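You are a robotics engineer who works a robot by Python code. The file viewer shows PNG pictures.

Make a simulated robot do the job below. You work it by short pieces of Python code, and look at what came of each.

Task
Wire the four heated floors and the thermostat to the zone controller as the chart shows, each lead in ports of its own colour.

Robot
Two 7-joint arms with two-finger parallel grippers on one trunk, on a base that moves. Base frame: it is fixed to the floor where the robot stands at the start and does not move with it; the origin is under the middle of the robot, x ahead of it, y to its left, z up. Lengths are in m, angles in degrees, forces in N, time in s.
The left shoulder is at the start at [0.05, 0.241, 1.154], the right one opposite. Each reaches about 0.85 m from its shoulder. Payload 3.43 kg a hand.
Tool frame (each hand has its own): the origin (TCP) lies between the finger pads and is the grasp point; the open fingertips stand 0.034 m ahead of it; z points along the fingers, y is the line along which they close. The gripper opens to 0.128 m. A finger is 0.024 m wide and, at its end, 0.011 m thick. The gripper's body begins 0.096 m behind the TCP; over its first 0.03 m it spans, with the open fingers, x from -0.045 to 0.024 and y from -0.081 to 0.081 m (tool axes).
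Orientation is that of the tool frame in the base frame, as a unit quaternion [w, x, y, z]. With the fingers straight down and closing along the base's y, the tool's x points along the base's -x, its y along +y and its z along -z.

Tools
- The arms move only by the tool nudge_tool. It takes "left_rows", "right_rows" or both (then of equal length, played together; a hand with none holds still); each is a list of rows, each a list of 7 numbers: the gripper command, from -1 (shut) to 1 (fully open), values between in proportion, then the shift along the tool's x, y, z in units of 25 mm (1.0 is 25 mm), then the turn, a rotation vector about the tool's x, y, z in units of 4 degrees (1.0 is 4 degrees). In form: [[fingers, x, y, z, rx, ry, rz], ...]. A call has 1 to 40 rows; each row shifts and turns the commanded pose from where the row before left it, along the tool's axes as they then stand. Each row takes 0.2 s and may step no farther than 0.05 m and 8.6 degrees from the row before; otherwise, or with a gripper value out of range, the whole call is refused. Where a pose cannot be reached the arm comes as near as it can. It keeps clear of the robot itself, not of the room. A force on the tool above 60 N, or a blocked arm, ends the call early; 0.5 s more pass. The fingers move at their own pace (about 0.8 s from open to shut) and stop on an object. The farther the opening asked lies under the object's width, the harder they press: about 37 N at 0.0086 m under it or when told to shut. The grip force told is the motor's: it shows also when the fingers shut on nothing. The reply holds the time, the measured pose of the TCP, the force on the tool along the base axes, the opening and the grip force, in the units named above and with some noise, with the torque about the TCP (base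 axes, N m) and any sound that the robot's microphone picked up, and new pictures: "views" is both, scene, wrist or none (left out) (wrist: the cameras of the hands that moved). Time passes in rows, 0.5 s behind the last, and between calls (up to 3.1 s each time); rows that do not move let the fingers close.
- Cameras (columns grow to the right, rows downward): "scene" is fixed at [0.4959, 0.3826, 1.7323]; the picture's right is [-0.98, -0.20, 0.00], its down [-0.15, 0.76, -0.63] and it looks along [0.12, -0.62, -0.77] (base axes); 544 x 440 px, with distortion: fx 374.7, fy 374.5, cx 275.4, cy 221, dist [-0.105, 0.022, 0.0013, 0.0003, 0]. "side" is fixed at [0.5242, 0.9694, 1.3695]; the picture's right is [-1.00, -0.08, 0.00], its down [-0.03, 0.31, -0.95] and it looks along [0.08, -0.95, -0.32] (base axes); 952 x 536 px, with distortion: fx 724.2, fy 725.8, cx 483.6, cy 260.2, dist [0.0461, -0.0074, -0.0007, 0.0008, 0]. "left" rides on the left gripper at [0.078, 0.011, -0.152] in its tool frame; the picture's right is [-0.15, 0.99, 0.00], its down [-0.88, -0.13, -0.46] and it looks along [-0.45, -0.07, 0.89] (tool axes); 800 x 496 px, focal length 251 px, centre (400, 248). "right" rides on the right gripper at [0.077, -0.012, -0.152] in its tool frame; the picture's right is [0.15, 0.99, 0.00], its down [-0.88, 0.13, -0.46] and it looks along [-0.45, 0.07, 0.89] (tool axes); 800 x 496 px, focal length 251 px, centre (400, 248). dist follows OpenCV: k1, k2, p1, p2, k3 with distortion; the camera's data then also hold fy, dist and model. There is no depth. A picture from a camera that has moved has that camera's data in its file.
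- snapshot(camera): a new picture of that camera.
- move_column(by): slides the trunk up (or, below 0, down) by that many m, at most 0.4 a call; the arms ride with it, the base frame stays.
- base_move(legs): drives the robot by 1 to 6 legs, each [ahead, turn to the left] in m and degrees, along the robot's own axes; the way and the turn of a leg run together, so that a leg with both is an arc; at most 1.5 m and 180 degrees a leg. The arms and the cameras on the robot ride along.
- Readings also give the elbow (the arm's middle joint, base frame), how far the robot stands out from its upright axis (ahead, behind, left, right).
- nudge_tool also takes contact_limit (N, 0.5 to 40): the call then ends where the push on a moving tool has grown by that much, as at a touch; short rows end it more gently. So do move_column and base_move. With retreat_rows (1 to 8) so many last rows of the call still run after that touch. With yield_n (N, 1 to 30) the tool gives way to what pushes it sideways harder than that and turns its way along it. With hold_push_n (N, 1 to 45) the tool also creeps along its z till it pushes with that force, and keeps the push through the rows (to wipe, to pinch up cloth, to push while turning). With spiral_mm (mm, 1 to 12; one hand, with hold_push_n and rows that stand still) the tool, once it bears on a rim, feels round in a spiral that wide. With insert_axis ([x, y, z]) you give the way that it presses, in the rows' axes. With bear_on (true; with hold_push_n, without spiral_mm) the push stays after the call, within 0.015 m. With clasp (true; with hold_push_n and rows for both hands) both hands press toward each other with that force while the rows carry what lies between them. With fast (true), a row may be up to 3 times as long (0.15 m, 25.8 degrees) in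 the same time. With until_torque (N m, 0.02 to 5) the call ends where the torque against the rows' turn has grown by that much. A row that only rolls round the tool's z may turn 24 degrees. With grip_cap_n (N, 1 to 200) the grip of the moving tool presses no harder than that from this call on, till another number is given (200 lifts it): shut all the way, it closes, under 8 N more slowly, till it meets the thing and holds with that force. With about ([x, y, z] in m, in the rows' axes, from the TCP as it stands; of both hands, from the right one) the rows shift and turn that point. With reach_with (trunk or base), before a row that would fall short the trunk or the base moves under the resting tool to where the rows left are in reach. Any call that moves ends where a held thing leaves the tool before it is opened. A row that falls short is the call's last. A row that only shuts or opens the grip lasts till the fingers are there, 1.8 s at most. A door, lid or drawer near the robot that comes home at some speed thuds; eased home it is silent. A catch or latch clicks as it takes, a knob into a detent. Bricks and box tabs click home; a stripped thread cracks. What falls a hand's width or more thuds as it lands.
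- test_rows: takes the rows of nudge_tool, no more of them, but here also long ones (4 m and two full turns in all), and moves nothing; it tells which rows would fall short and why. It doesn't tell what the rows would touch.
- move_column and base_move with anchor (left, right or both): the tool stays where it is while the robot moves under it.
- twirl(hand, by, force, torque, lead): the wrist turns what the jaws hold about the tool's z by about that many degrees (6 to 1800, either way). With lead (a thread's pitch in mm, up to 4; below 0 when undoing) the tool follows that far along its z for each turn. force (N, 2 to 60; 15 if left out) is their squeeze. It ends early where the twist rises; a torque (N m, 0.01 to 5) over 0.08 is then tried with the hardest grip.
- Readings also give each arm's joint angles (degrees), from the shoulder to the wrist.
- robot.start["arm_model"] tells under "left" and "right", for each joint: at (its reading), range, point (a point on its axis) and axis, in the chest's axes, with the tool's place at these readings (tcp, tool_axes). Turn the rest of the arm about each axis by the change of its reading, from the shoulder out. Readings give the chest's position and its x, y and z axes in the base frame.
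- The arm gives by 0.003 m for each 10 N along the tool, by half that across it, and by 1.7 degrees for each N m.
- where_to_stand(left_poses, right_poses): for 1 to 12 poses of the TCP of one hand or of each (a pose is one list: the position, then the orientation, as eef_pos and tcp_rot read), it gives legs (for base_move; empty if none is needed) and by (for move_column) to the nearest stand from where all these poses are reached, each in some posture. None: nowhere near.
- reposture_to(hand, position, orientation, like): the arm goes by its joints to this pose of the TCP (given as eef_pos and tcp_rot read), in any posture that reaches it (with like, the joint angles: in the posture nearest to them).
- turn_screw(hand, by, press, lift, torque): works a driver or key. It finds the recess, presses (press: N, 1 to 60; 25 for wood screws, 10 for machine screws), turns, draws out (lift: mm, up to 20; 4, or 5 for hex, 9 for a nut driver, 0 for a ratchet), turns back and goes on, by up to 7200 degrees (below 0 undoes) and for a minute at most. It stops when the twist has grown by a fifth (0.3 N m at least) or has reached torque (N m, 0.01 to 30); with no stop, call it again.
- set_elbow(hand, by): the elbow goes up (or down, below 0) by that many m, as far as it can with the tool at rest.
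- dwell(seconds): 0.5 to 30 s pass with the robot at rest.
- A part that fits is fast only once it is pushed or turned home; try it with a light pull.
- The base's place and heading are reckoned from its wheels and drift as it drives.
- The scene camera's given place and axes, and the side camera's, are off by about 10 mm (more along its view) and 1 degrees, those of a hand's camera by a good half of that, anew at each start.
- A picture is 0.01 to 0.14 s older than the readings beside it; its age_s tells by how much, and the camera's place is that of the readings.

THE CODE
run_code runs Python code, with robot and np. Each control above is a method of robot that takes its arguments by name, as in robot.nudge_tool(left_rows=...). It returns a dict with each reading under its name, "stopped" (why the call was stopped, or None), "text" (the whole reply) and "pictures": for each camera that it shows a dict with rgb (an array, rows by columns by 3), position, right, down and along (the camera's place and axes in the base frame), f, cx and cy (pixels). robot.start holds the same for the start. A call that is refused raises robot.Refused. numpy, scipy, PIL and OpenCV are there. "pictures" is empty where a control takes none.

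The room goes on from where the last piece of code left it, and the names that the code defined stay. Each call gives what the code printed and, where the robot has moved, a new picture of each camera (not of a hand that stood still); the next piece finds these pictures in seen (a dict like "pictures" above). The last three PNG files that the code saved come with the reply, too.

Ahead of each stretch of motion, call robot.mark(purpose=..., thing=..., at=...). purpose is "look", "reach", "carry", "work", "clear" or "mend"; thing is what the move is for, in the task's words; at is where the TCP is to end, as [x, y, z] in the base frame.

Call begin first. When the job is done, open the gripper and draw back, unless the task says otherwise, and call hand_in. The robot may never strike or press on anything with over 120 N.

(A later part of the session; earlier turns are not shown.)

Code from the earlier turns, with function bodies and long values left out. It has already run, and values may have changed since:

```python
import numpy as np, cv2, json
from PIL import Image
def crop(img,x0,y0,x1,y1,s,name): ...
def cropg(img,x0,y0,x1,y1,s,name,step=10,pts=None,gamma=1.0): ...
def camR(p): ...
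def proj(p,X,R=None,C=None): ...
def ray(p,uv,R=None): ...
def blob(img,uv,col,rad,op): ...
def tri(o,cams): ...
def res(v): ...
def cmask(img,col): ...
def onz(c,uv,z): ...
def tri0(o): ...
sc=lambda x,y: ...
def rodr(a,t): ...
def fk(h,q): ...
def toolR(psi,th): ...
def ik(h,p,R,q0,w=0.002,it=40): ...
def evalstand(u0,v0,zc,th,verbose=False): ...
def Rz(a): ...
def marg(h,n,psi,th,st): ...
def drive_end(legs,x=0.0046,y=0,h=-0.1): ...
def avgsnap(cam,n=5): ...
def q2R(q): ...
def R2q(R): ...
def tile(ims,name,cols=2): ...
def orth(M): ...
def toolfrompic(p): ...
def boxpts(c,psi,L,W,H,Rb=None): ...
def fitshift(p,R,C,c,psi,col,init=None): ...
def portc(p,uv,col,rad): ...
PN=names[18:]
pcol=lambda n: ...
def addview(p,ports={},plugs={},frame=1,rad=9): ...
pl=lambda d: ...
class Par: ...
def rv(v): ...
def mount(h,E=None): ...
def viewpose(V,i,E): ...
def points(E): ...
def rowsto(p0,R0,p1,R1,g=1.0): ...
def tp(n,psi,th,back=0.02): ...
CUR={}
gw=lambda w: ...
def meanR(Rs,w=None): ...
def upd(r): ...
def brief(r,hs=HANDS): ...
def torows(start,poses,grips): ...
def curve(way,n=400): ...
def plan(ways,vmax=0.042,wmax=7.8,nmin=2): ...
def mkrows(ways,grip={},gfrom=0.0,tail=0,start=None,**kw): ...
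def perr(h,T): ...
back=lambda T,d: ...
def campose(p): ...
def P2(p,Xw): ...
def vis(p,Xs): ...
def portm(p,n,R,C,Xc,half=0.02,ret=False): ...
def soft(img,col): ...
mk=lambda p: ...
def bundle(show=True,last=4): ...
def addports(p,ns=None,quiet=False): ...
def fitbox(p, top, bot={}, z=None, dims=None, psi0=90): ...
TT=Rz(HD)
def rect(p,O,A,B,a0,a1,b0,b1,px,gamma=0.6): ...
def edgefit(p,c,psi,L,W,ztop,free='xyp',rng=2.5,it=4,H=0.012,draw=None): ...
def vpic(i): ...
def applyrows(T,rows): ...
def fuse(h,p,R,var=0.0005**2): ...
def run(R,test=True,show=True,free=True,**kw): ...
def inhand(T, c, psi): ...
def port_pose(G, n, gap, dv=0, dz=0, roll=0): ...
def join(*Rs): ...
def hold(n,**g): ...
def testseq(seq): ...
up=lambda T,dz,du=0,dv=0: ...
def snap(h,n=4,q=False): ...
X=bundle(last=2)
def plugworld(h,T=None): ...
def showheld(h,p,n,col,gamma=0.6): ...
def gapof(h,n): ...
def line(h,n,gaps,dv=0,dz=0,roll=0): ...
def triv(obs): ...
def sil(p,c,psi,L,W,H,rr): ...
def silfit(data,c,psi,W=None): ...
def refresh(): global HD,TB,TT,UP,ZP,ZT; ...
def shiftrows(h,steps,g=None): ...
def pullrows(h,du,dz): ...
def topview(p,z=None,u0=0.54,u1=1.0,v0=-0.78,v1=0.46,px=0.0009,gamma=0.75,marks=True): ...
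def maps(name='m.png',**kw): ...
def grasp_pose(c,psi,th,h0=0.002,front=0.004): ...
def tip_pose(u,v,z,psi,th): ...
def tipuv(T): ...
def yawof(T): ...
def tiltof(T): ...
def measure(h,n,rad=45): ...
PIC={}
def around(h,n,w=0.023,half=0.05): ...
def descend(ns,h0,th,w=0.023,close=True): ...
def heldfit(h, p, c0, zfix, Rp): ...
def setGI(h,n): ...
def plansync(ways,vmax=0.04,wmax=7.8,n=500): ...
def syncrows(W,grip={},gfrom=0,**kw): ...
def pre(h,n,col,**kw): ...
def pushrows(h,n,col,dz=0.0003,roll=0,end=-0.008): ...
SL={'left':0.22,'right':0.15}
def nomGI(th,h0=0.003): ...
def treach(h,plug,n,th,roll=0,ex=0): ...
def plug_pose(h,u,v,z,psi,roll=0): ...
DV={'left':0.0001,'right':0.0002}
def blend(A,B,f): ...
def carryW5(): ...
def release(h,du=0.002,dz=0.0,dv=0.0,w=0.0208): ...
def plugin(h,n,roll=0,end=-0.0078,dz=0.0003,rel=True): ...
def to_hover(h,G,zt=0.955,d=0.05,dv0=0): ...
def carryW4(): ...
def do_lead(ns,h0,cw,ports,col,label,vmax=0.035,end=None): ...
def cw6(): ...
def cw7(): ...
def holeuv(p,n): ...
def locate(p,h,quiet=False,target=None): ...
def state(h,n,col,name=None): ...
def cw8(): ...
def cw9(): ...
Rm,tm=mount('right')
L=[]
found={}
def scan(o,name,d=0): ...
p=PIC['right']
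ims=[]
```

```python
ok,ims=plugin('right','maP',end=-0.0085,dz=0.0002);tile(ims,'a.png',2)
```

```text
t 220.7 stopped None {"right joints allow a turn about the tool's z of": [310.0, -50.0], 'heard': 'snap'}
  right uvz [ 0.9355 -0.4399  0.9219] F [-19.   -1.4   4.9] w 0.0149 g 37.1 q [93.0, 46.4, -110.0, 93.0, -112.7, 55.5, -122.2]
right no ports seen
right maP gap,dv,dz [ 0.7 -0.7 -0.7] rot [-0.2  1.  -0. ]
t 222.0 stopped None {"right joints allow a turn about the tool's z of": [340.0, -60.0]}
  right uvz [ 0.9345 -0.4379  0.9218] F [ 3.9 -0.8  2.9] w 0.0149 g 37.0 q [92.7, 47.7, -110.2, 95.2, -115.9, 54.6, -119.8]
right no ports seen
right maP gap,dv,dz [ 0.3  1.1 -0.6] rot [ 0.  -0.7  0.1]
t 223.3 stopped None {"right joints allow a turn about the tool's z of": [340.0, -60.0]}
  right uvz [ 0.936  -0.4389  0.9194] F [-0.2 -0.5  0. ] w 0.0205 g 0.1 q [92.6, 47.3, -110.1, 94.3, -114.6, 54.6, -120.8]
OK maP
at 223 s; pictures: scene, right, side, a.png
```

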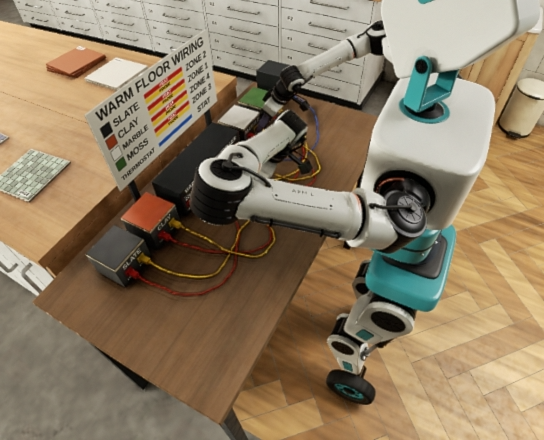

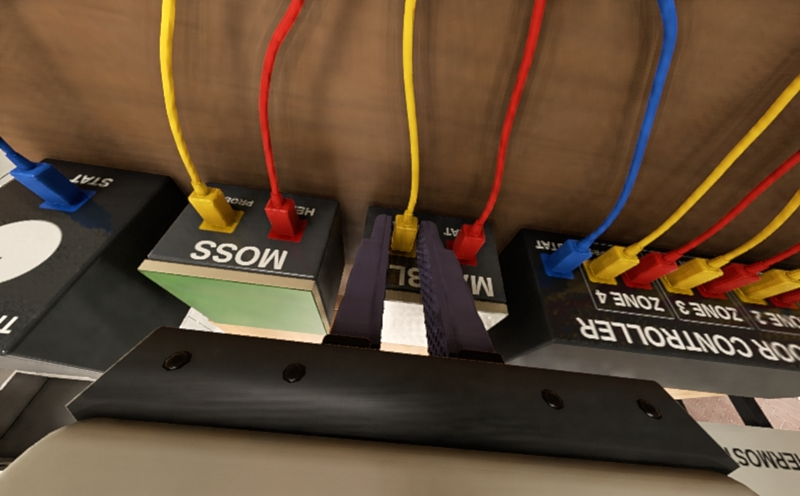

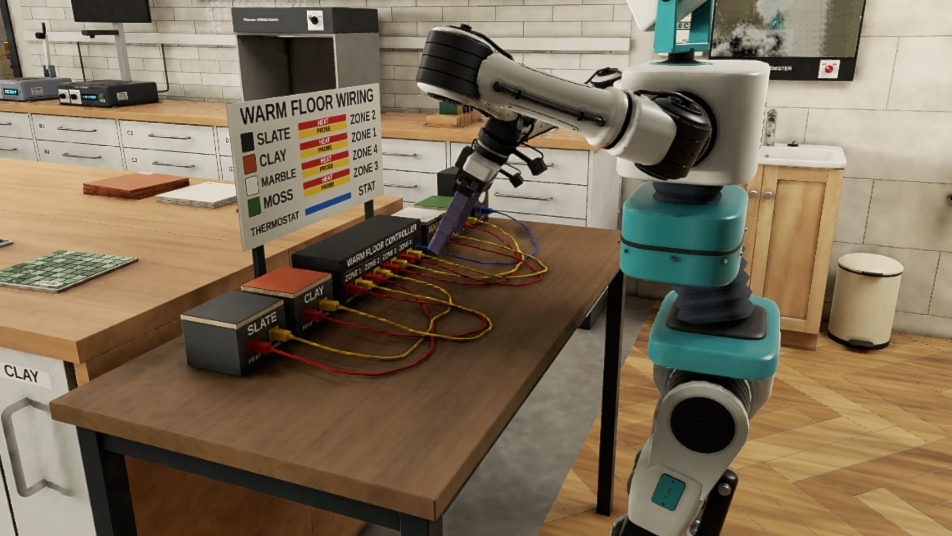

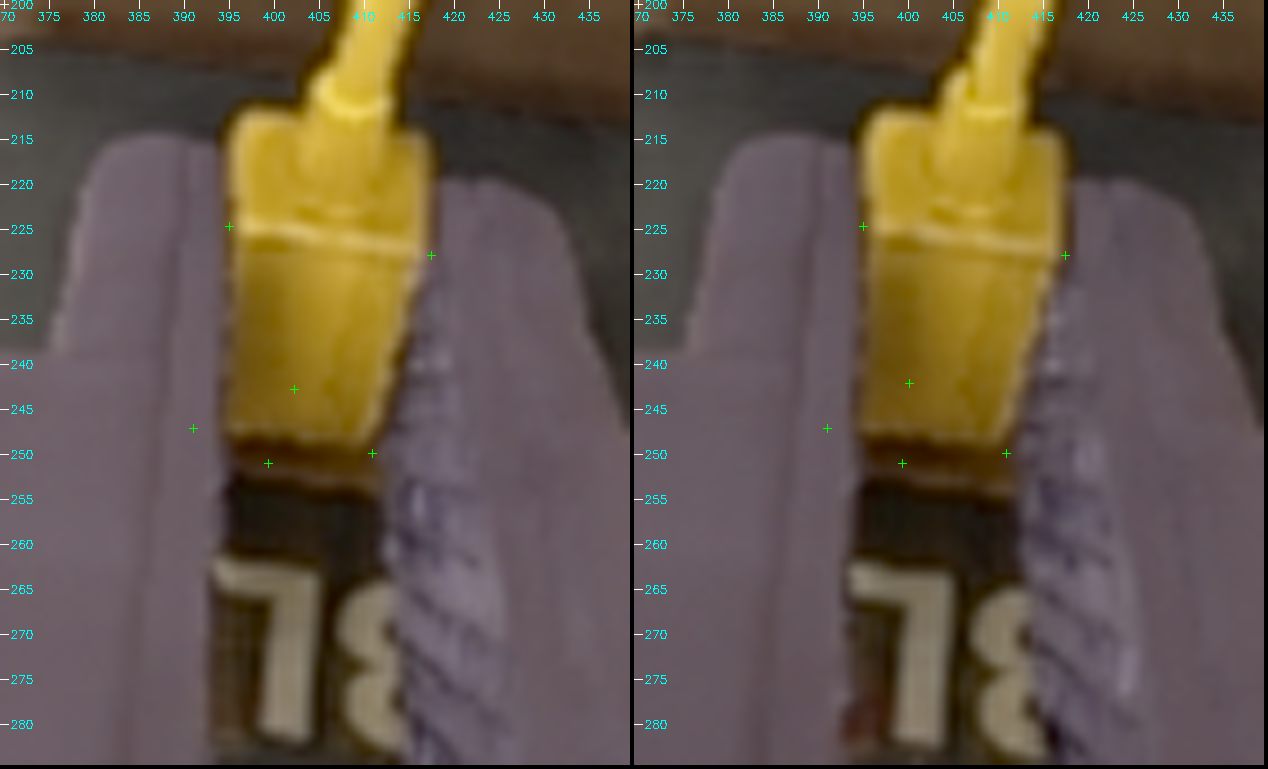

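```python
W={'right':[up(CUR['right'],0.03,-0.016),tip_pose(0.87,-0.455,0.97,-2,28),tip_pose(0.79,-0.50,1.0,-5,28)]}
R_=syncrows(W,{'right':1.0},gfrom=0.5,vmax=0.035)
po=[CUR['right']]
for row in R_['right_rows']: po.append(applyrows(po[-1],[row]));print(row[0],np.round(tipuv(po[-1]),3))
robot.mark(purpose='clear',thing='wired floors and zone controller',at=[float(x) for x in W['right'][-1][0]])
r=run(R_)
pl=snap('left');pr=snap('right');ps=avgsnap('side',6)
f=lambda im,x0,y0,x1,y1,s:(255*(cv2.resize(im[y0:y1,x0:x1],None,fx=s,fy=s,interpolation=cv2.INTER_CUBIC)/255.)**0.75).astype(np.uint8)
Image.fromarray(f(pl['rgb'],100,0,680,320,2.5)[::-1,::-1]).save('a.png')
Image.fromarray(f(pr['rgb'],130,0,780,320,2.3)[::-1,::-1]).save('b.png')
Image.fromarray(f(ps['rgb'],170,80,570,390,3.6)).save('c.png')
```

```text
-0.675 [ 0.948 -0.439  0.899]
-0.675 [ 0.938 -0.439  0.916]
-0.675 [ 0.918 -0.441  0.938]
-0.675 [ 0.893 -0.448  0.957]
-0.675 [ 0.866 -0.456  0.972]
1.0 [ 0.839 -0.469  0.985]
1.0 [ 0.814 -0.483  0.994]
1.0 [ 0.798 -0.494  0.998]
1.0 [ 0.79 -0.5   1.  ]
   right reading-pred [-2.5  1.7  0.6] [-0.23 -0.32 -0.08]
t 225.6 stopped None {"right joints allow a turn about the tool's z of": [290.0, -50.0]}
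  right uvz [ 0.7716 -0.4969  1.0306] F [-0.2 -0.4  0.2] w 0.128 g 0.1 q [108.7, 78.1, -105.8, 133.4, -110.9, 76.1, -115.8]
left pic-est [ 0.3  0.5 -0.7] [-0.07 -0.01 -0.01]
right pic-est [-0.8  0.2  0.5] [ 0.   -0.11 -0.1 ]
at 226 s; pictures: scene, right, side, a.png, b.png, c.png
```

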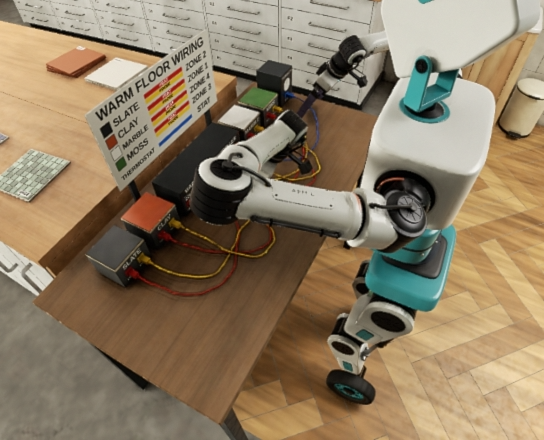

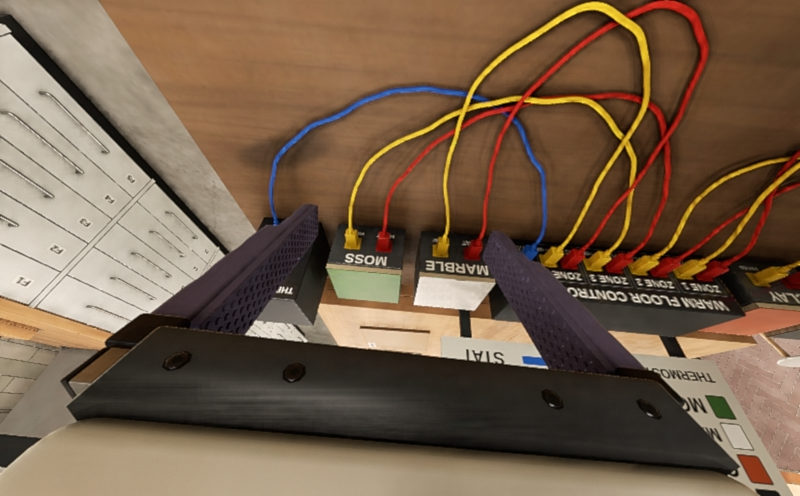

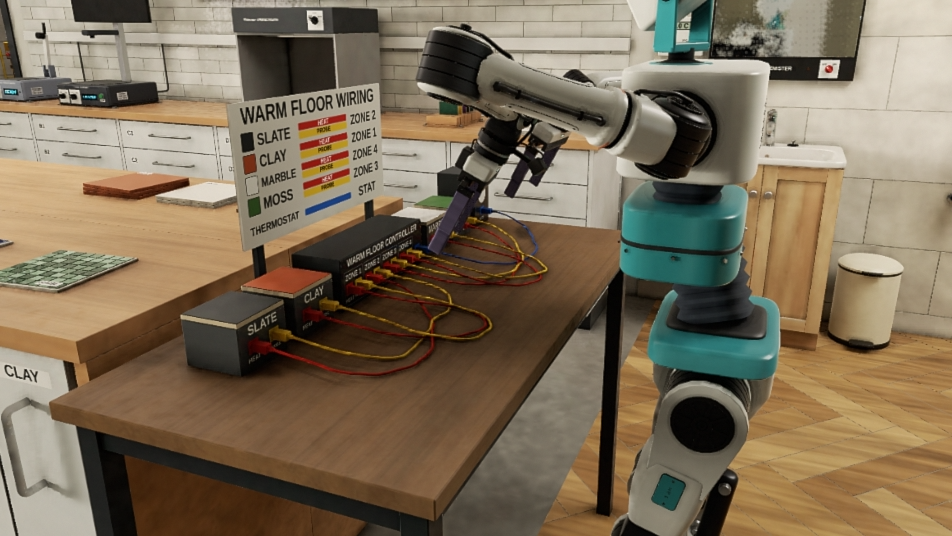

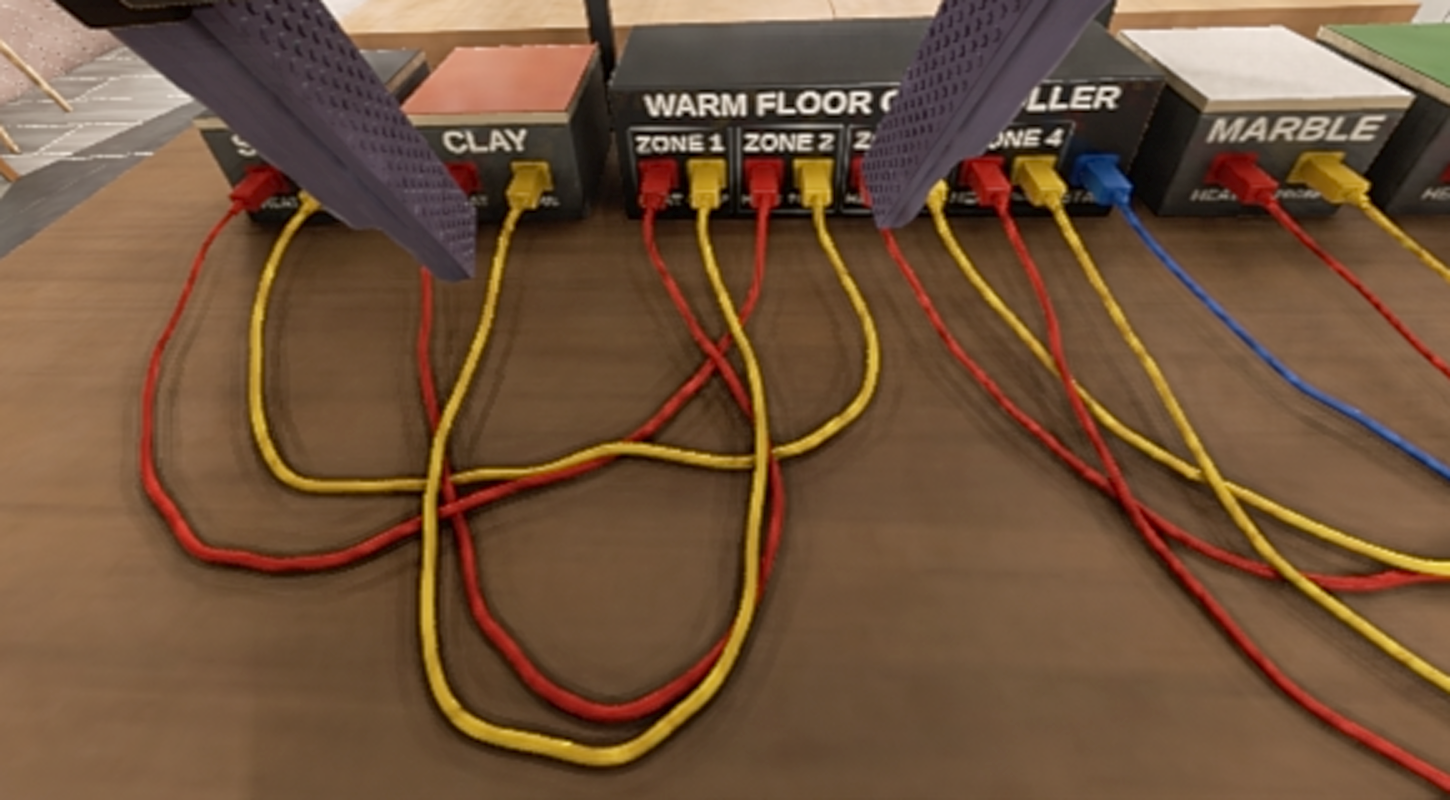

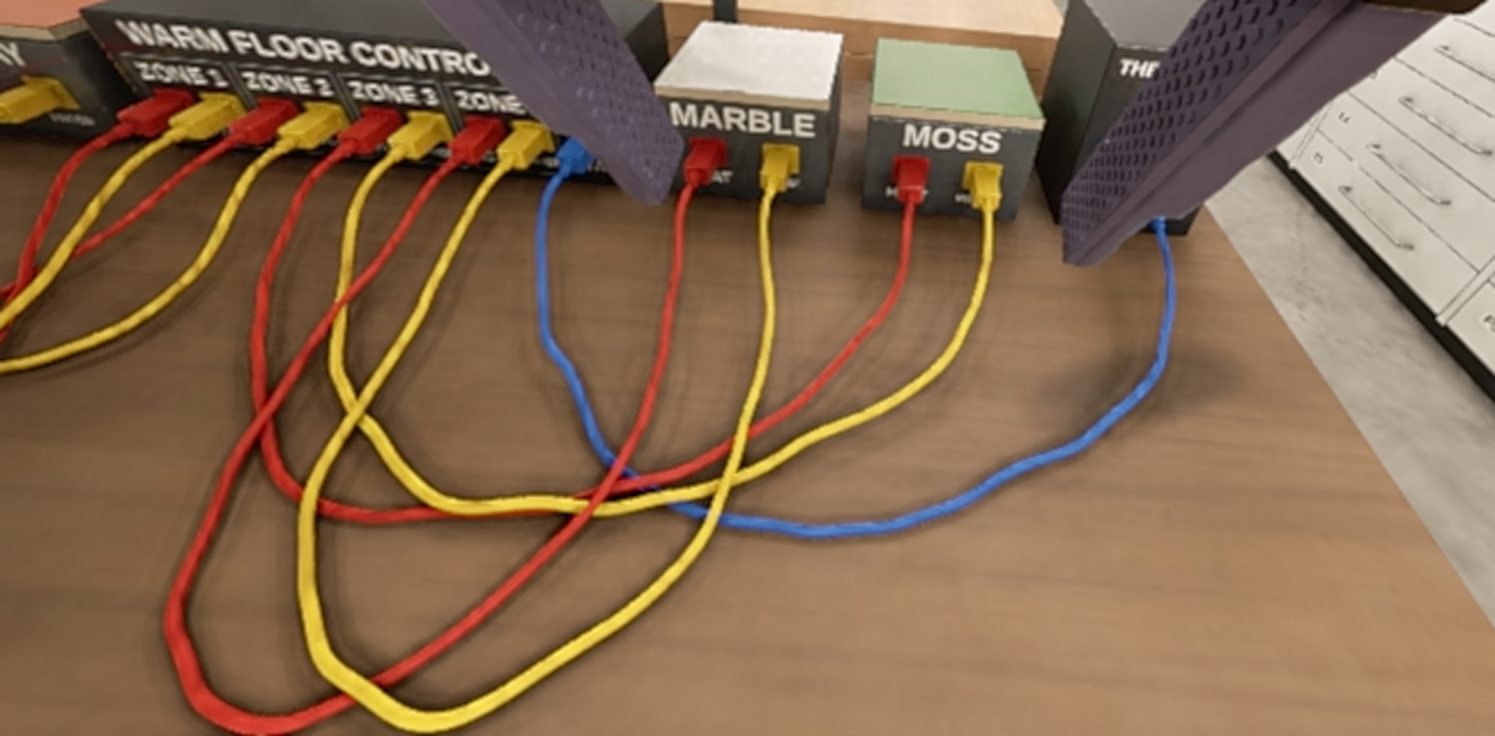

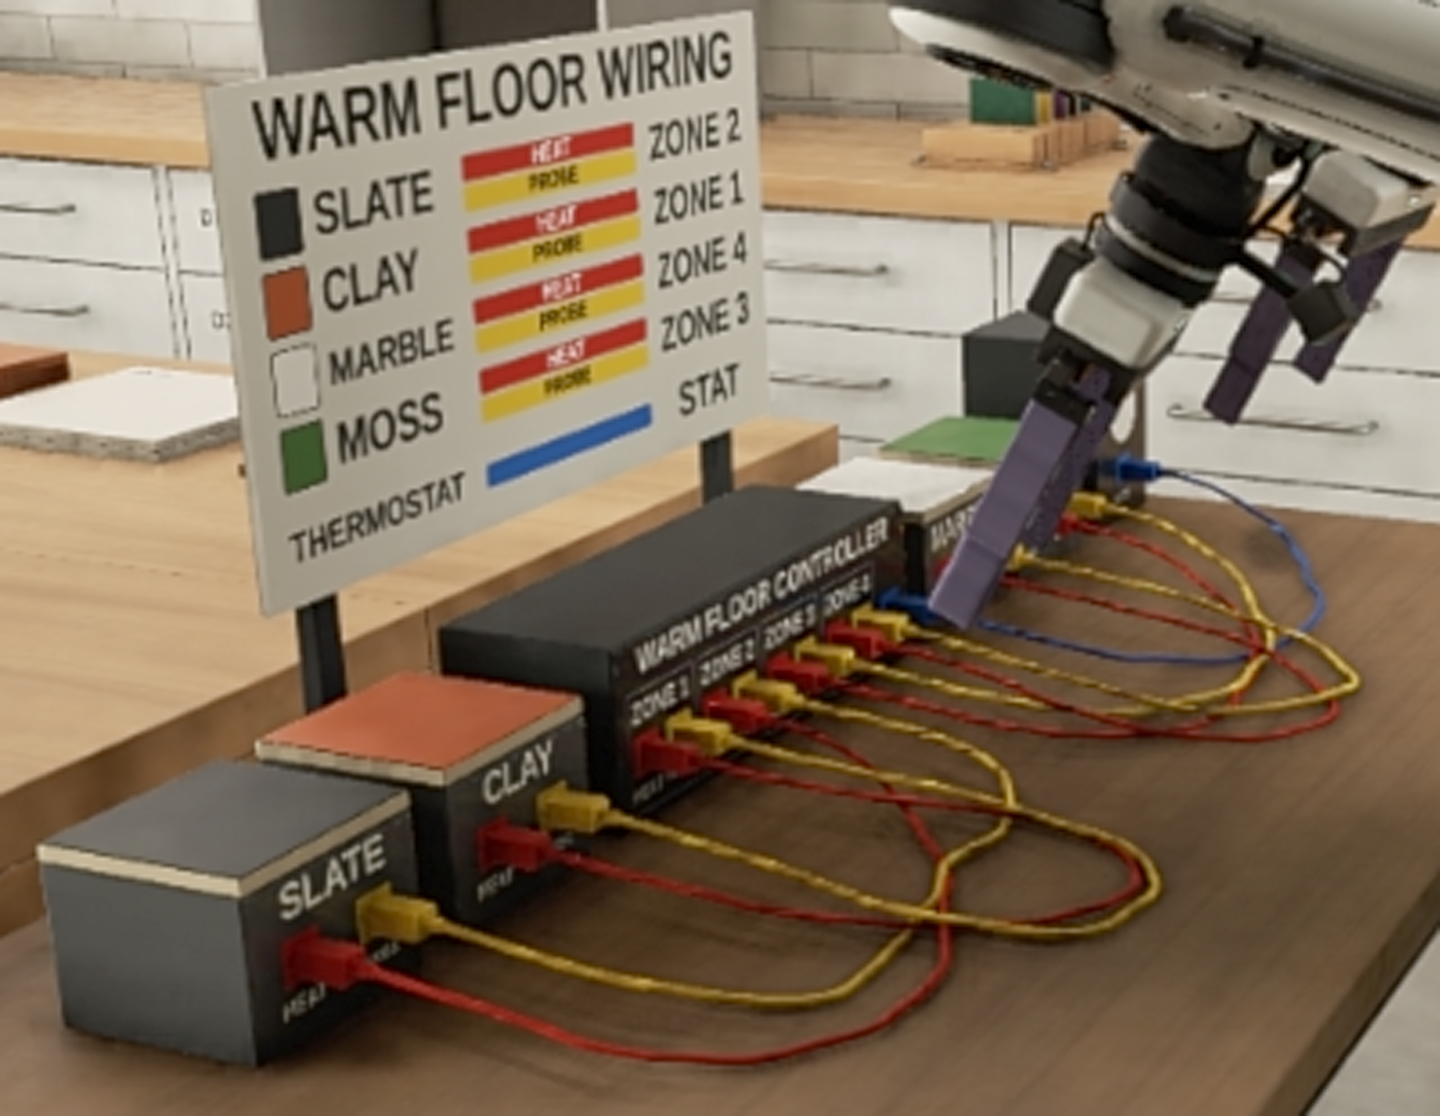

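Request:
hand_in()

```text
Handed in.
```

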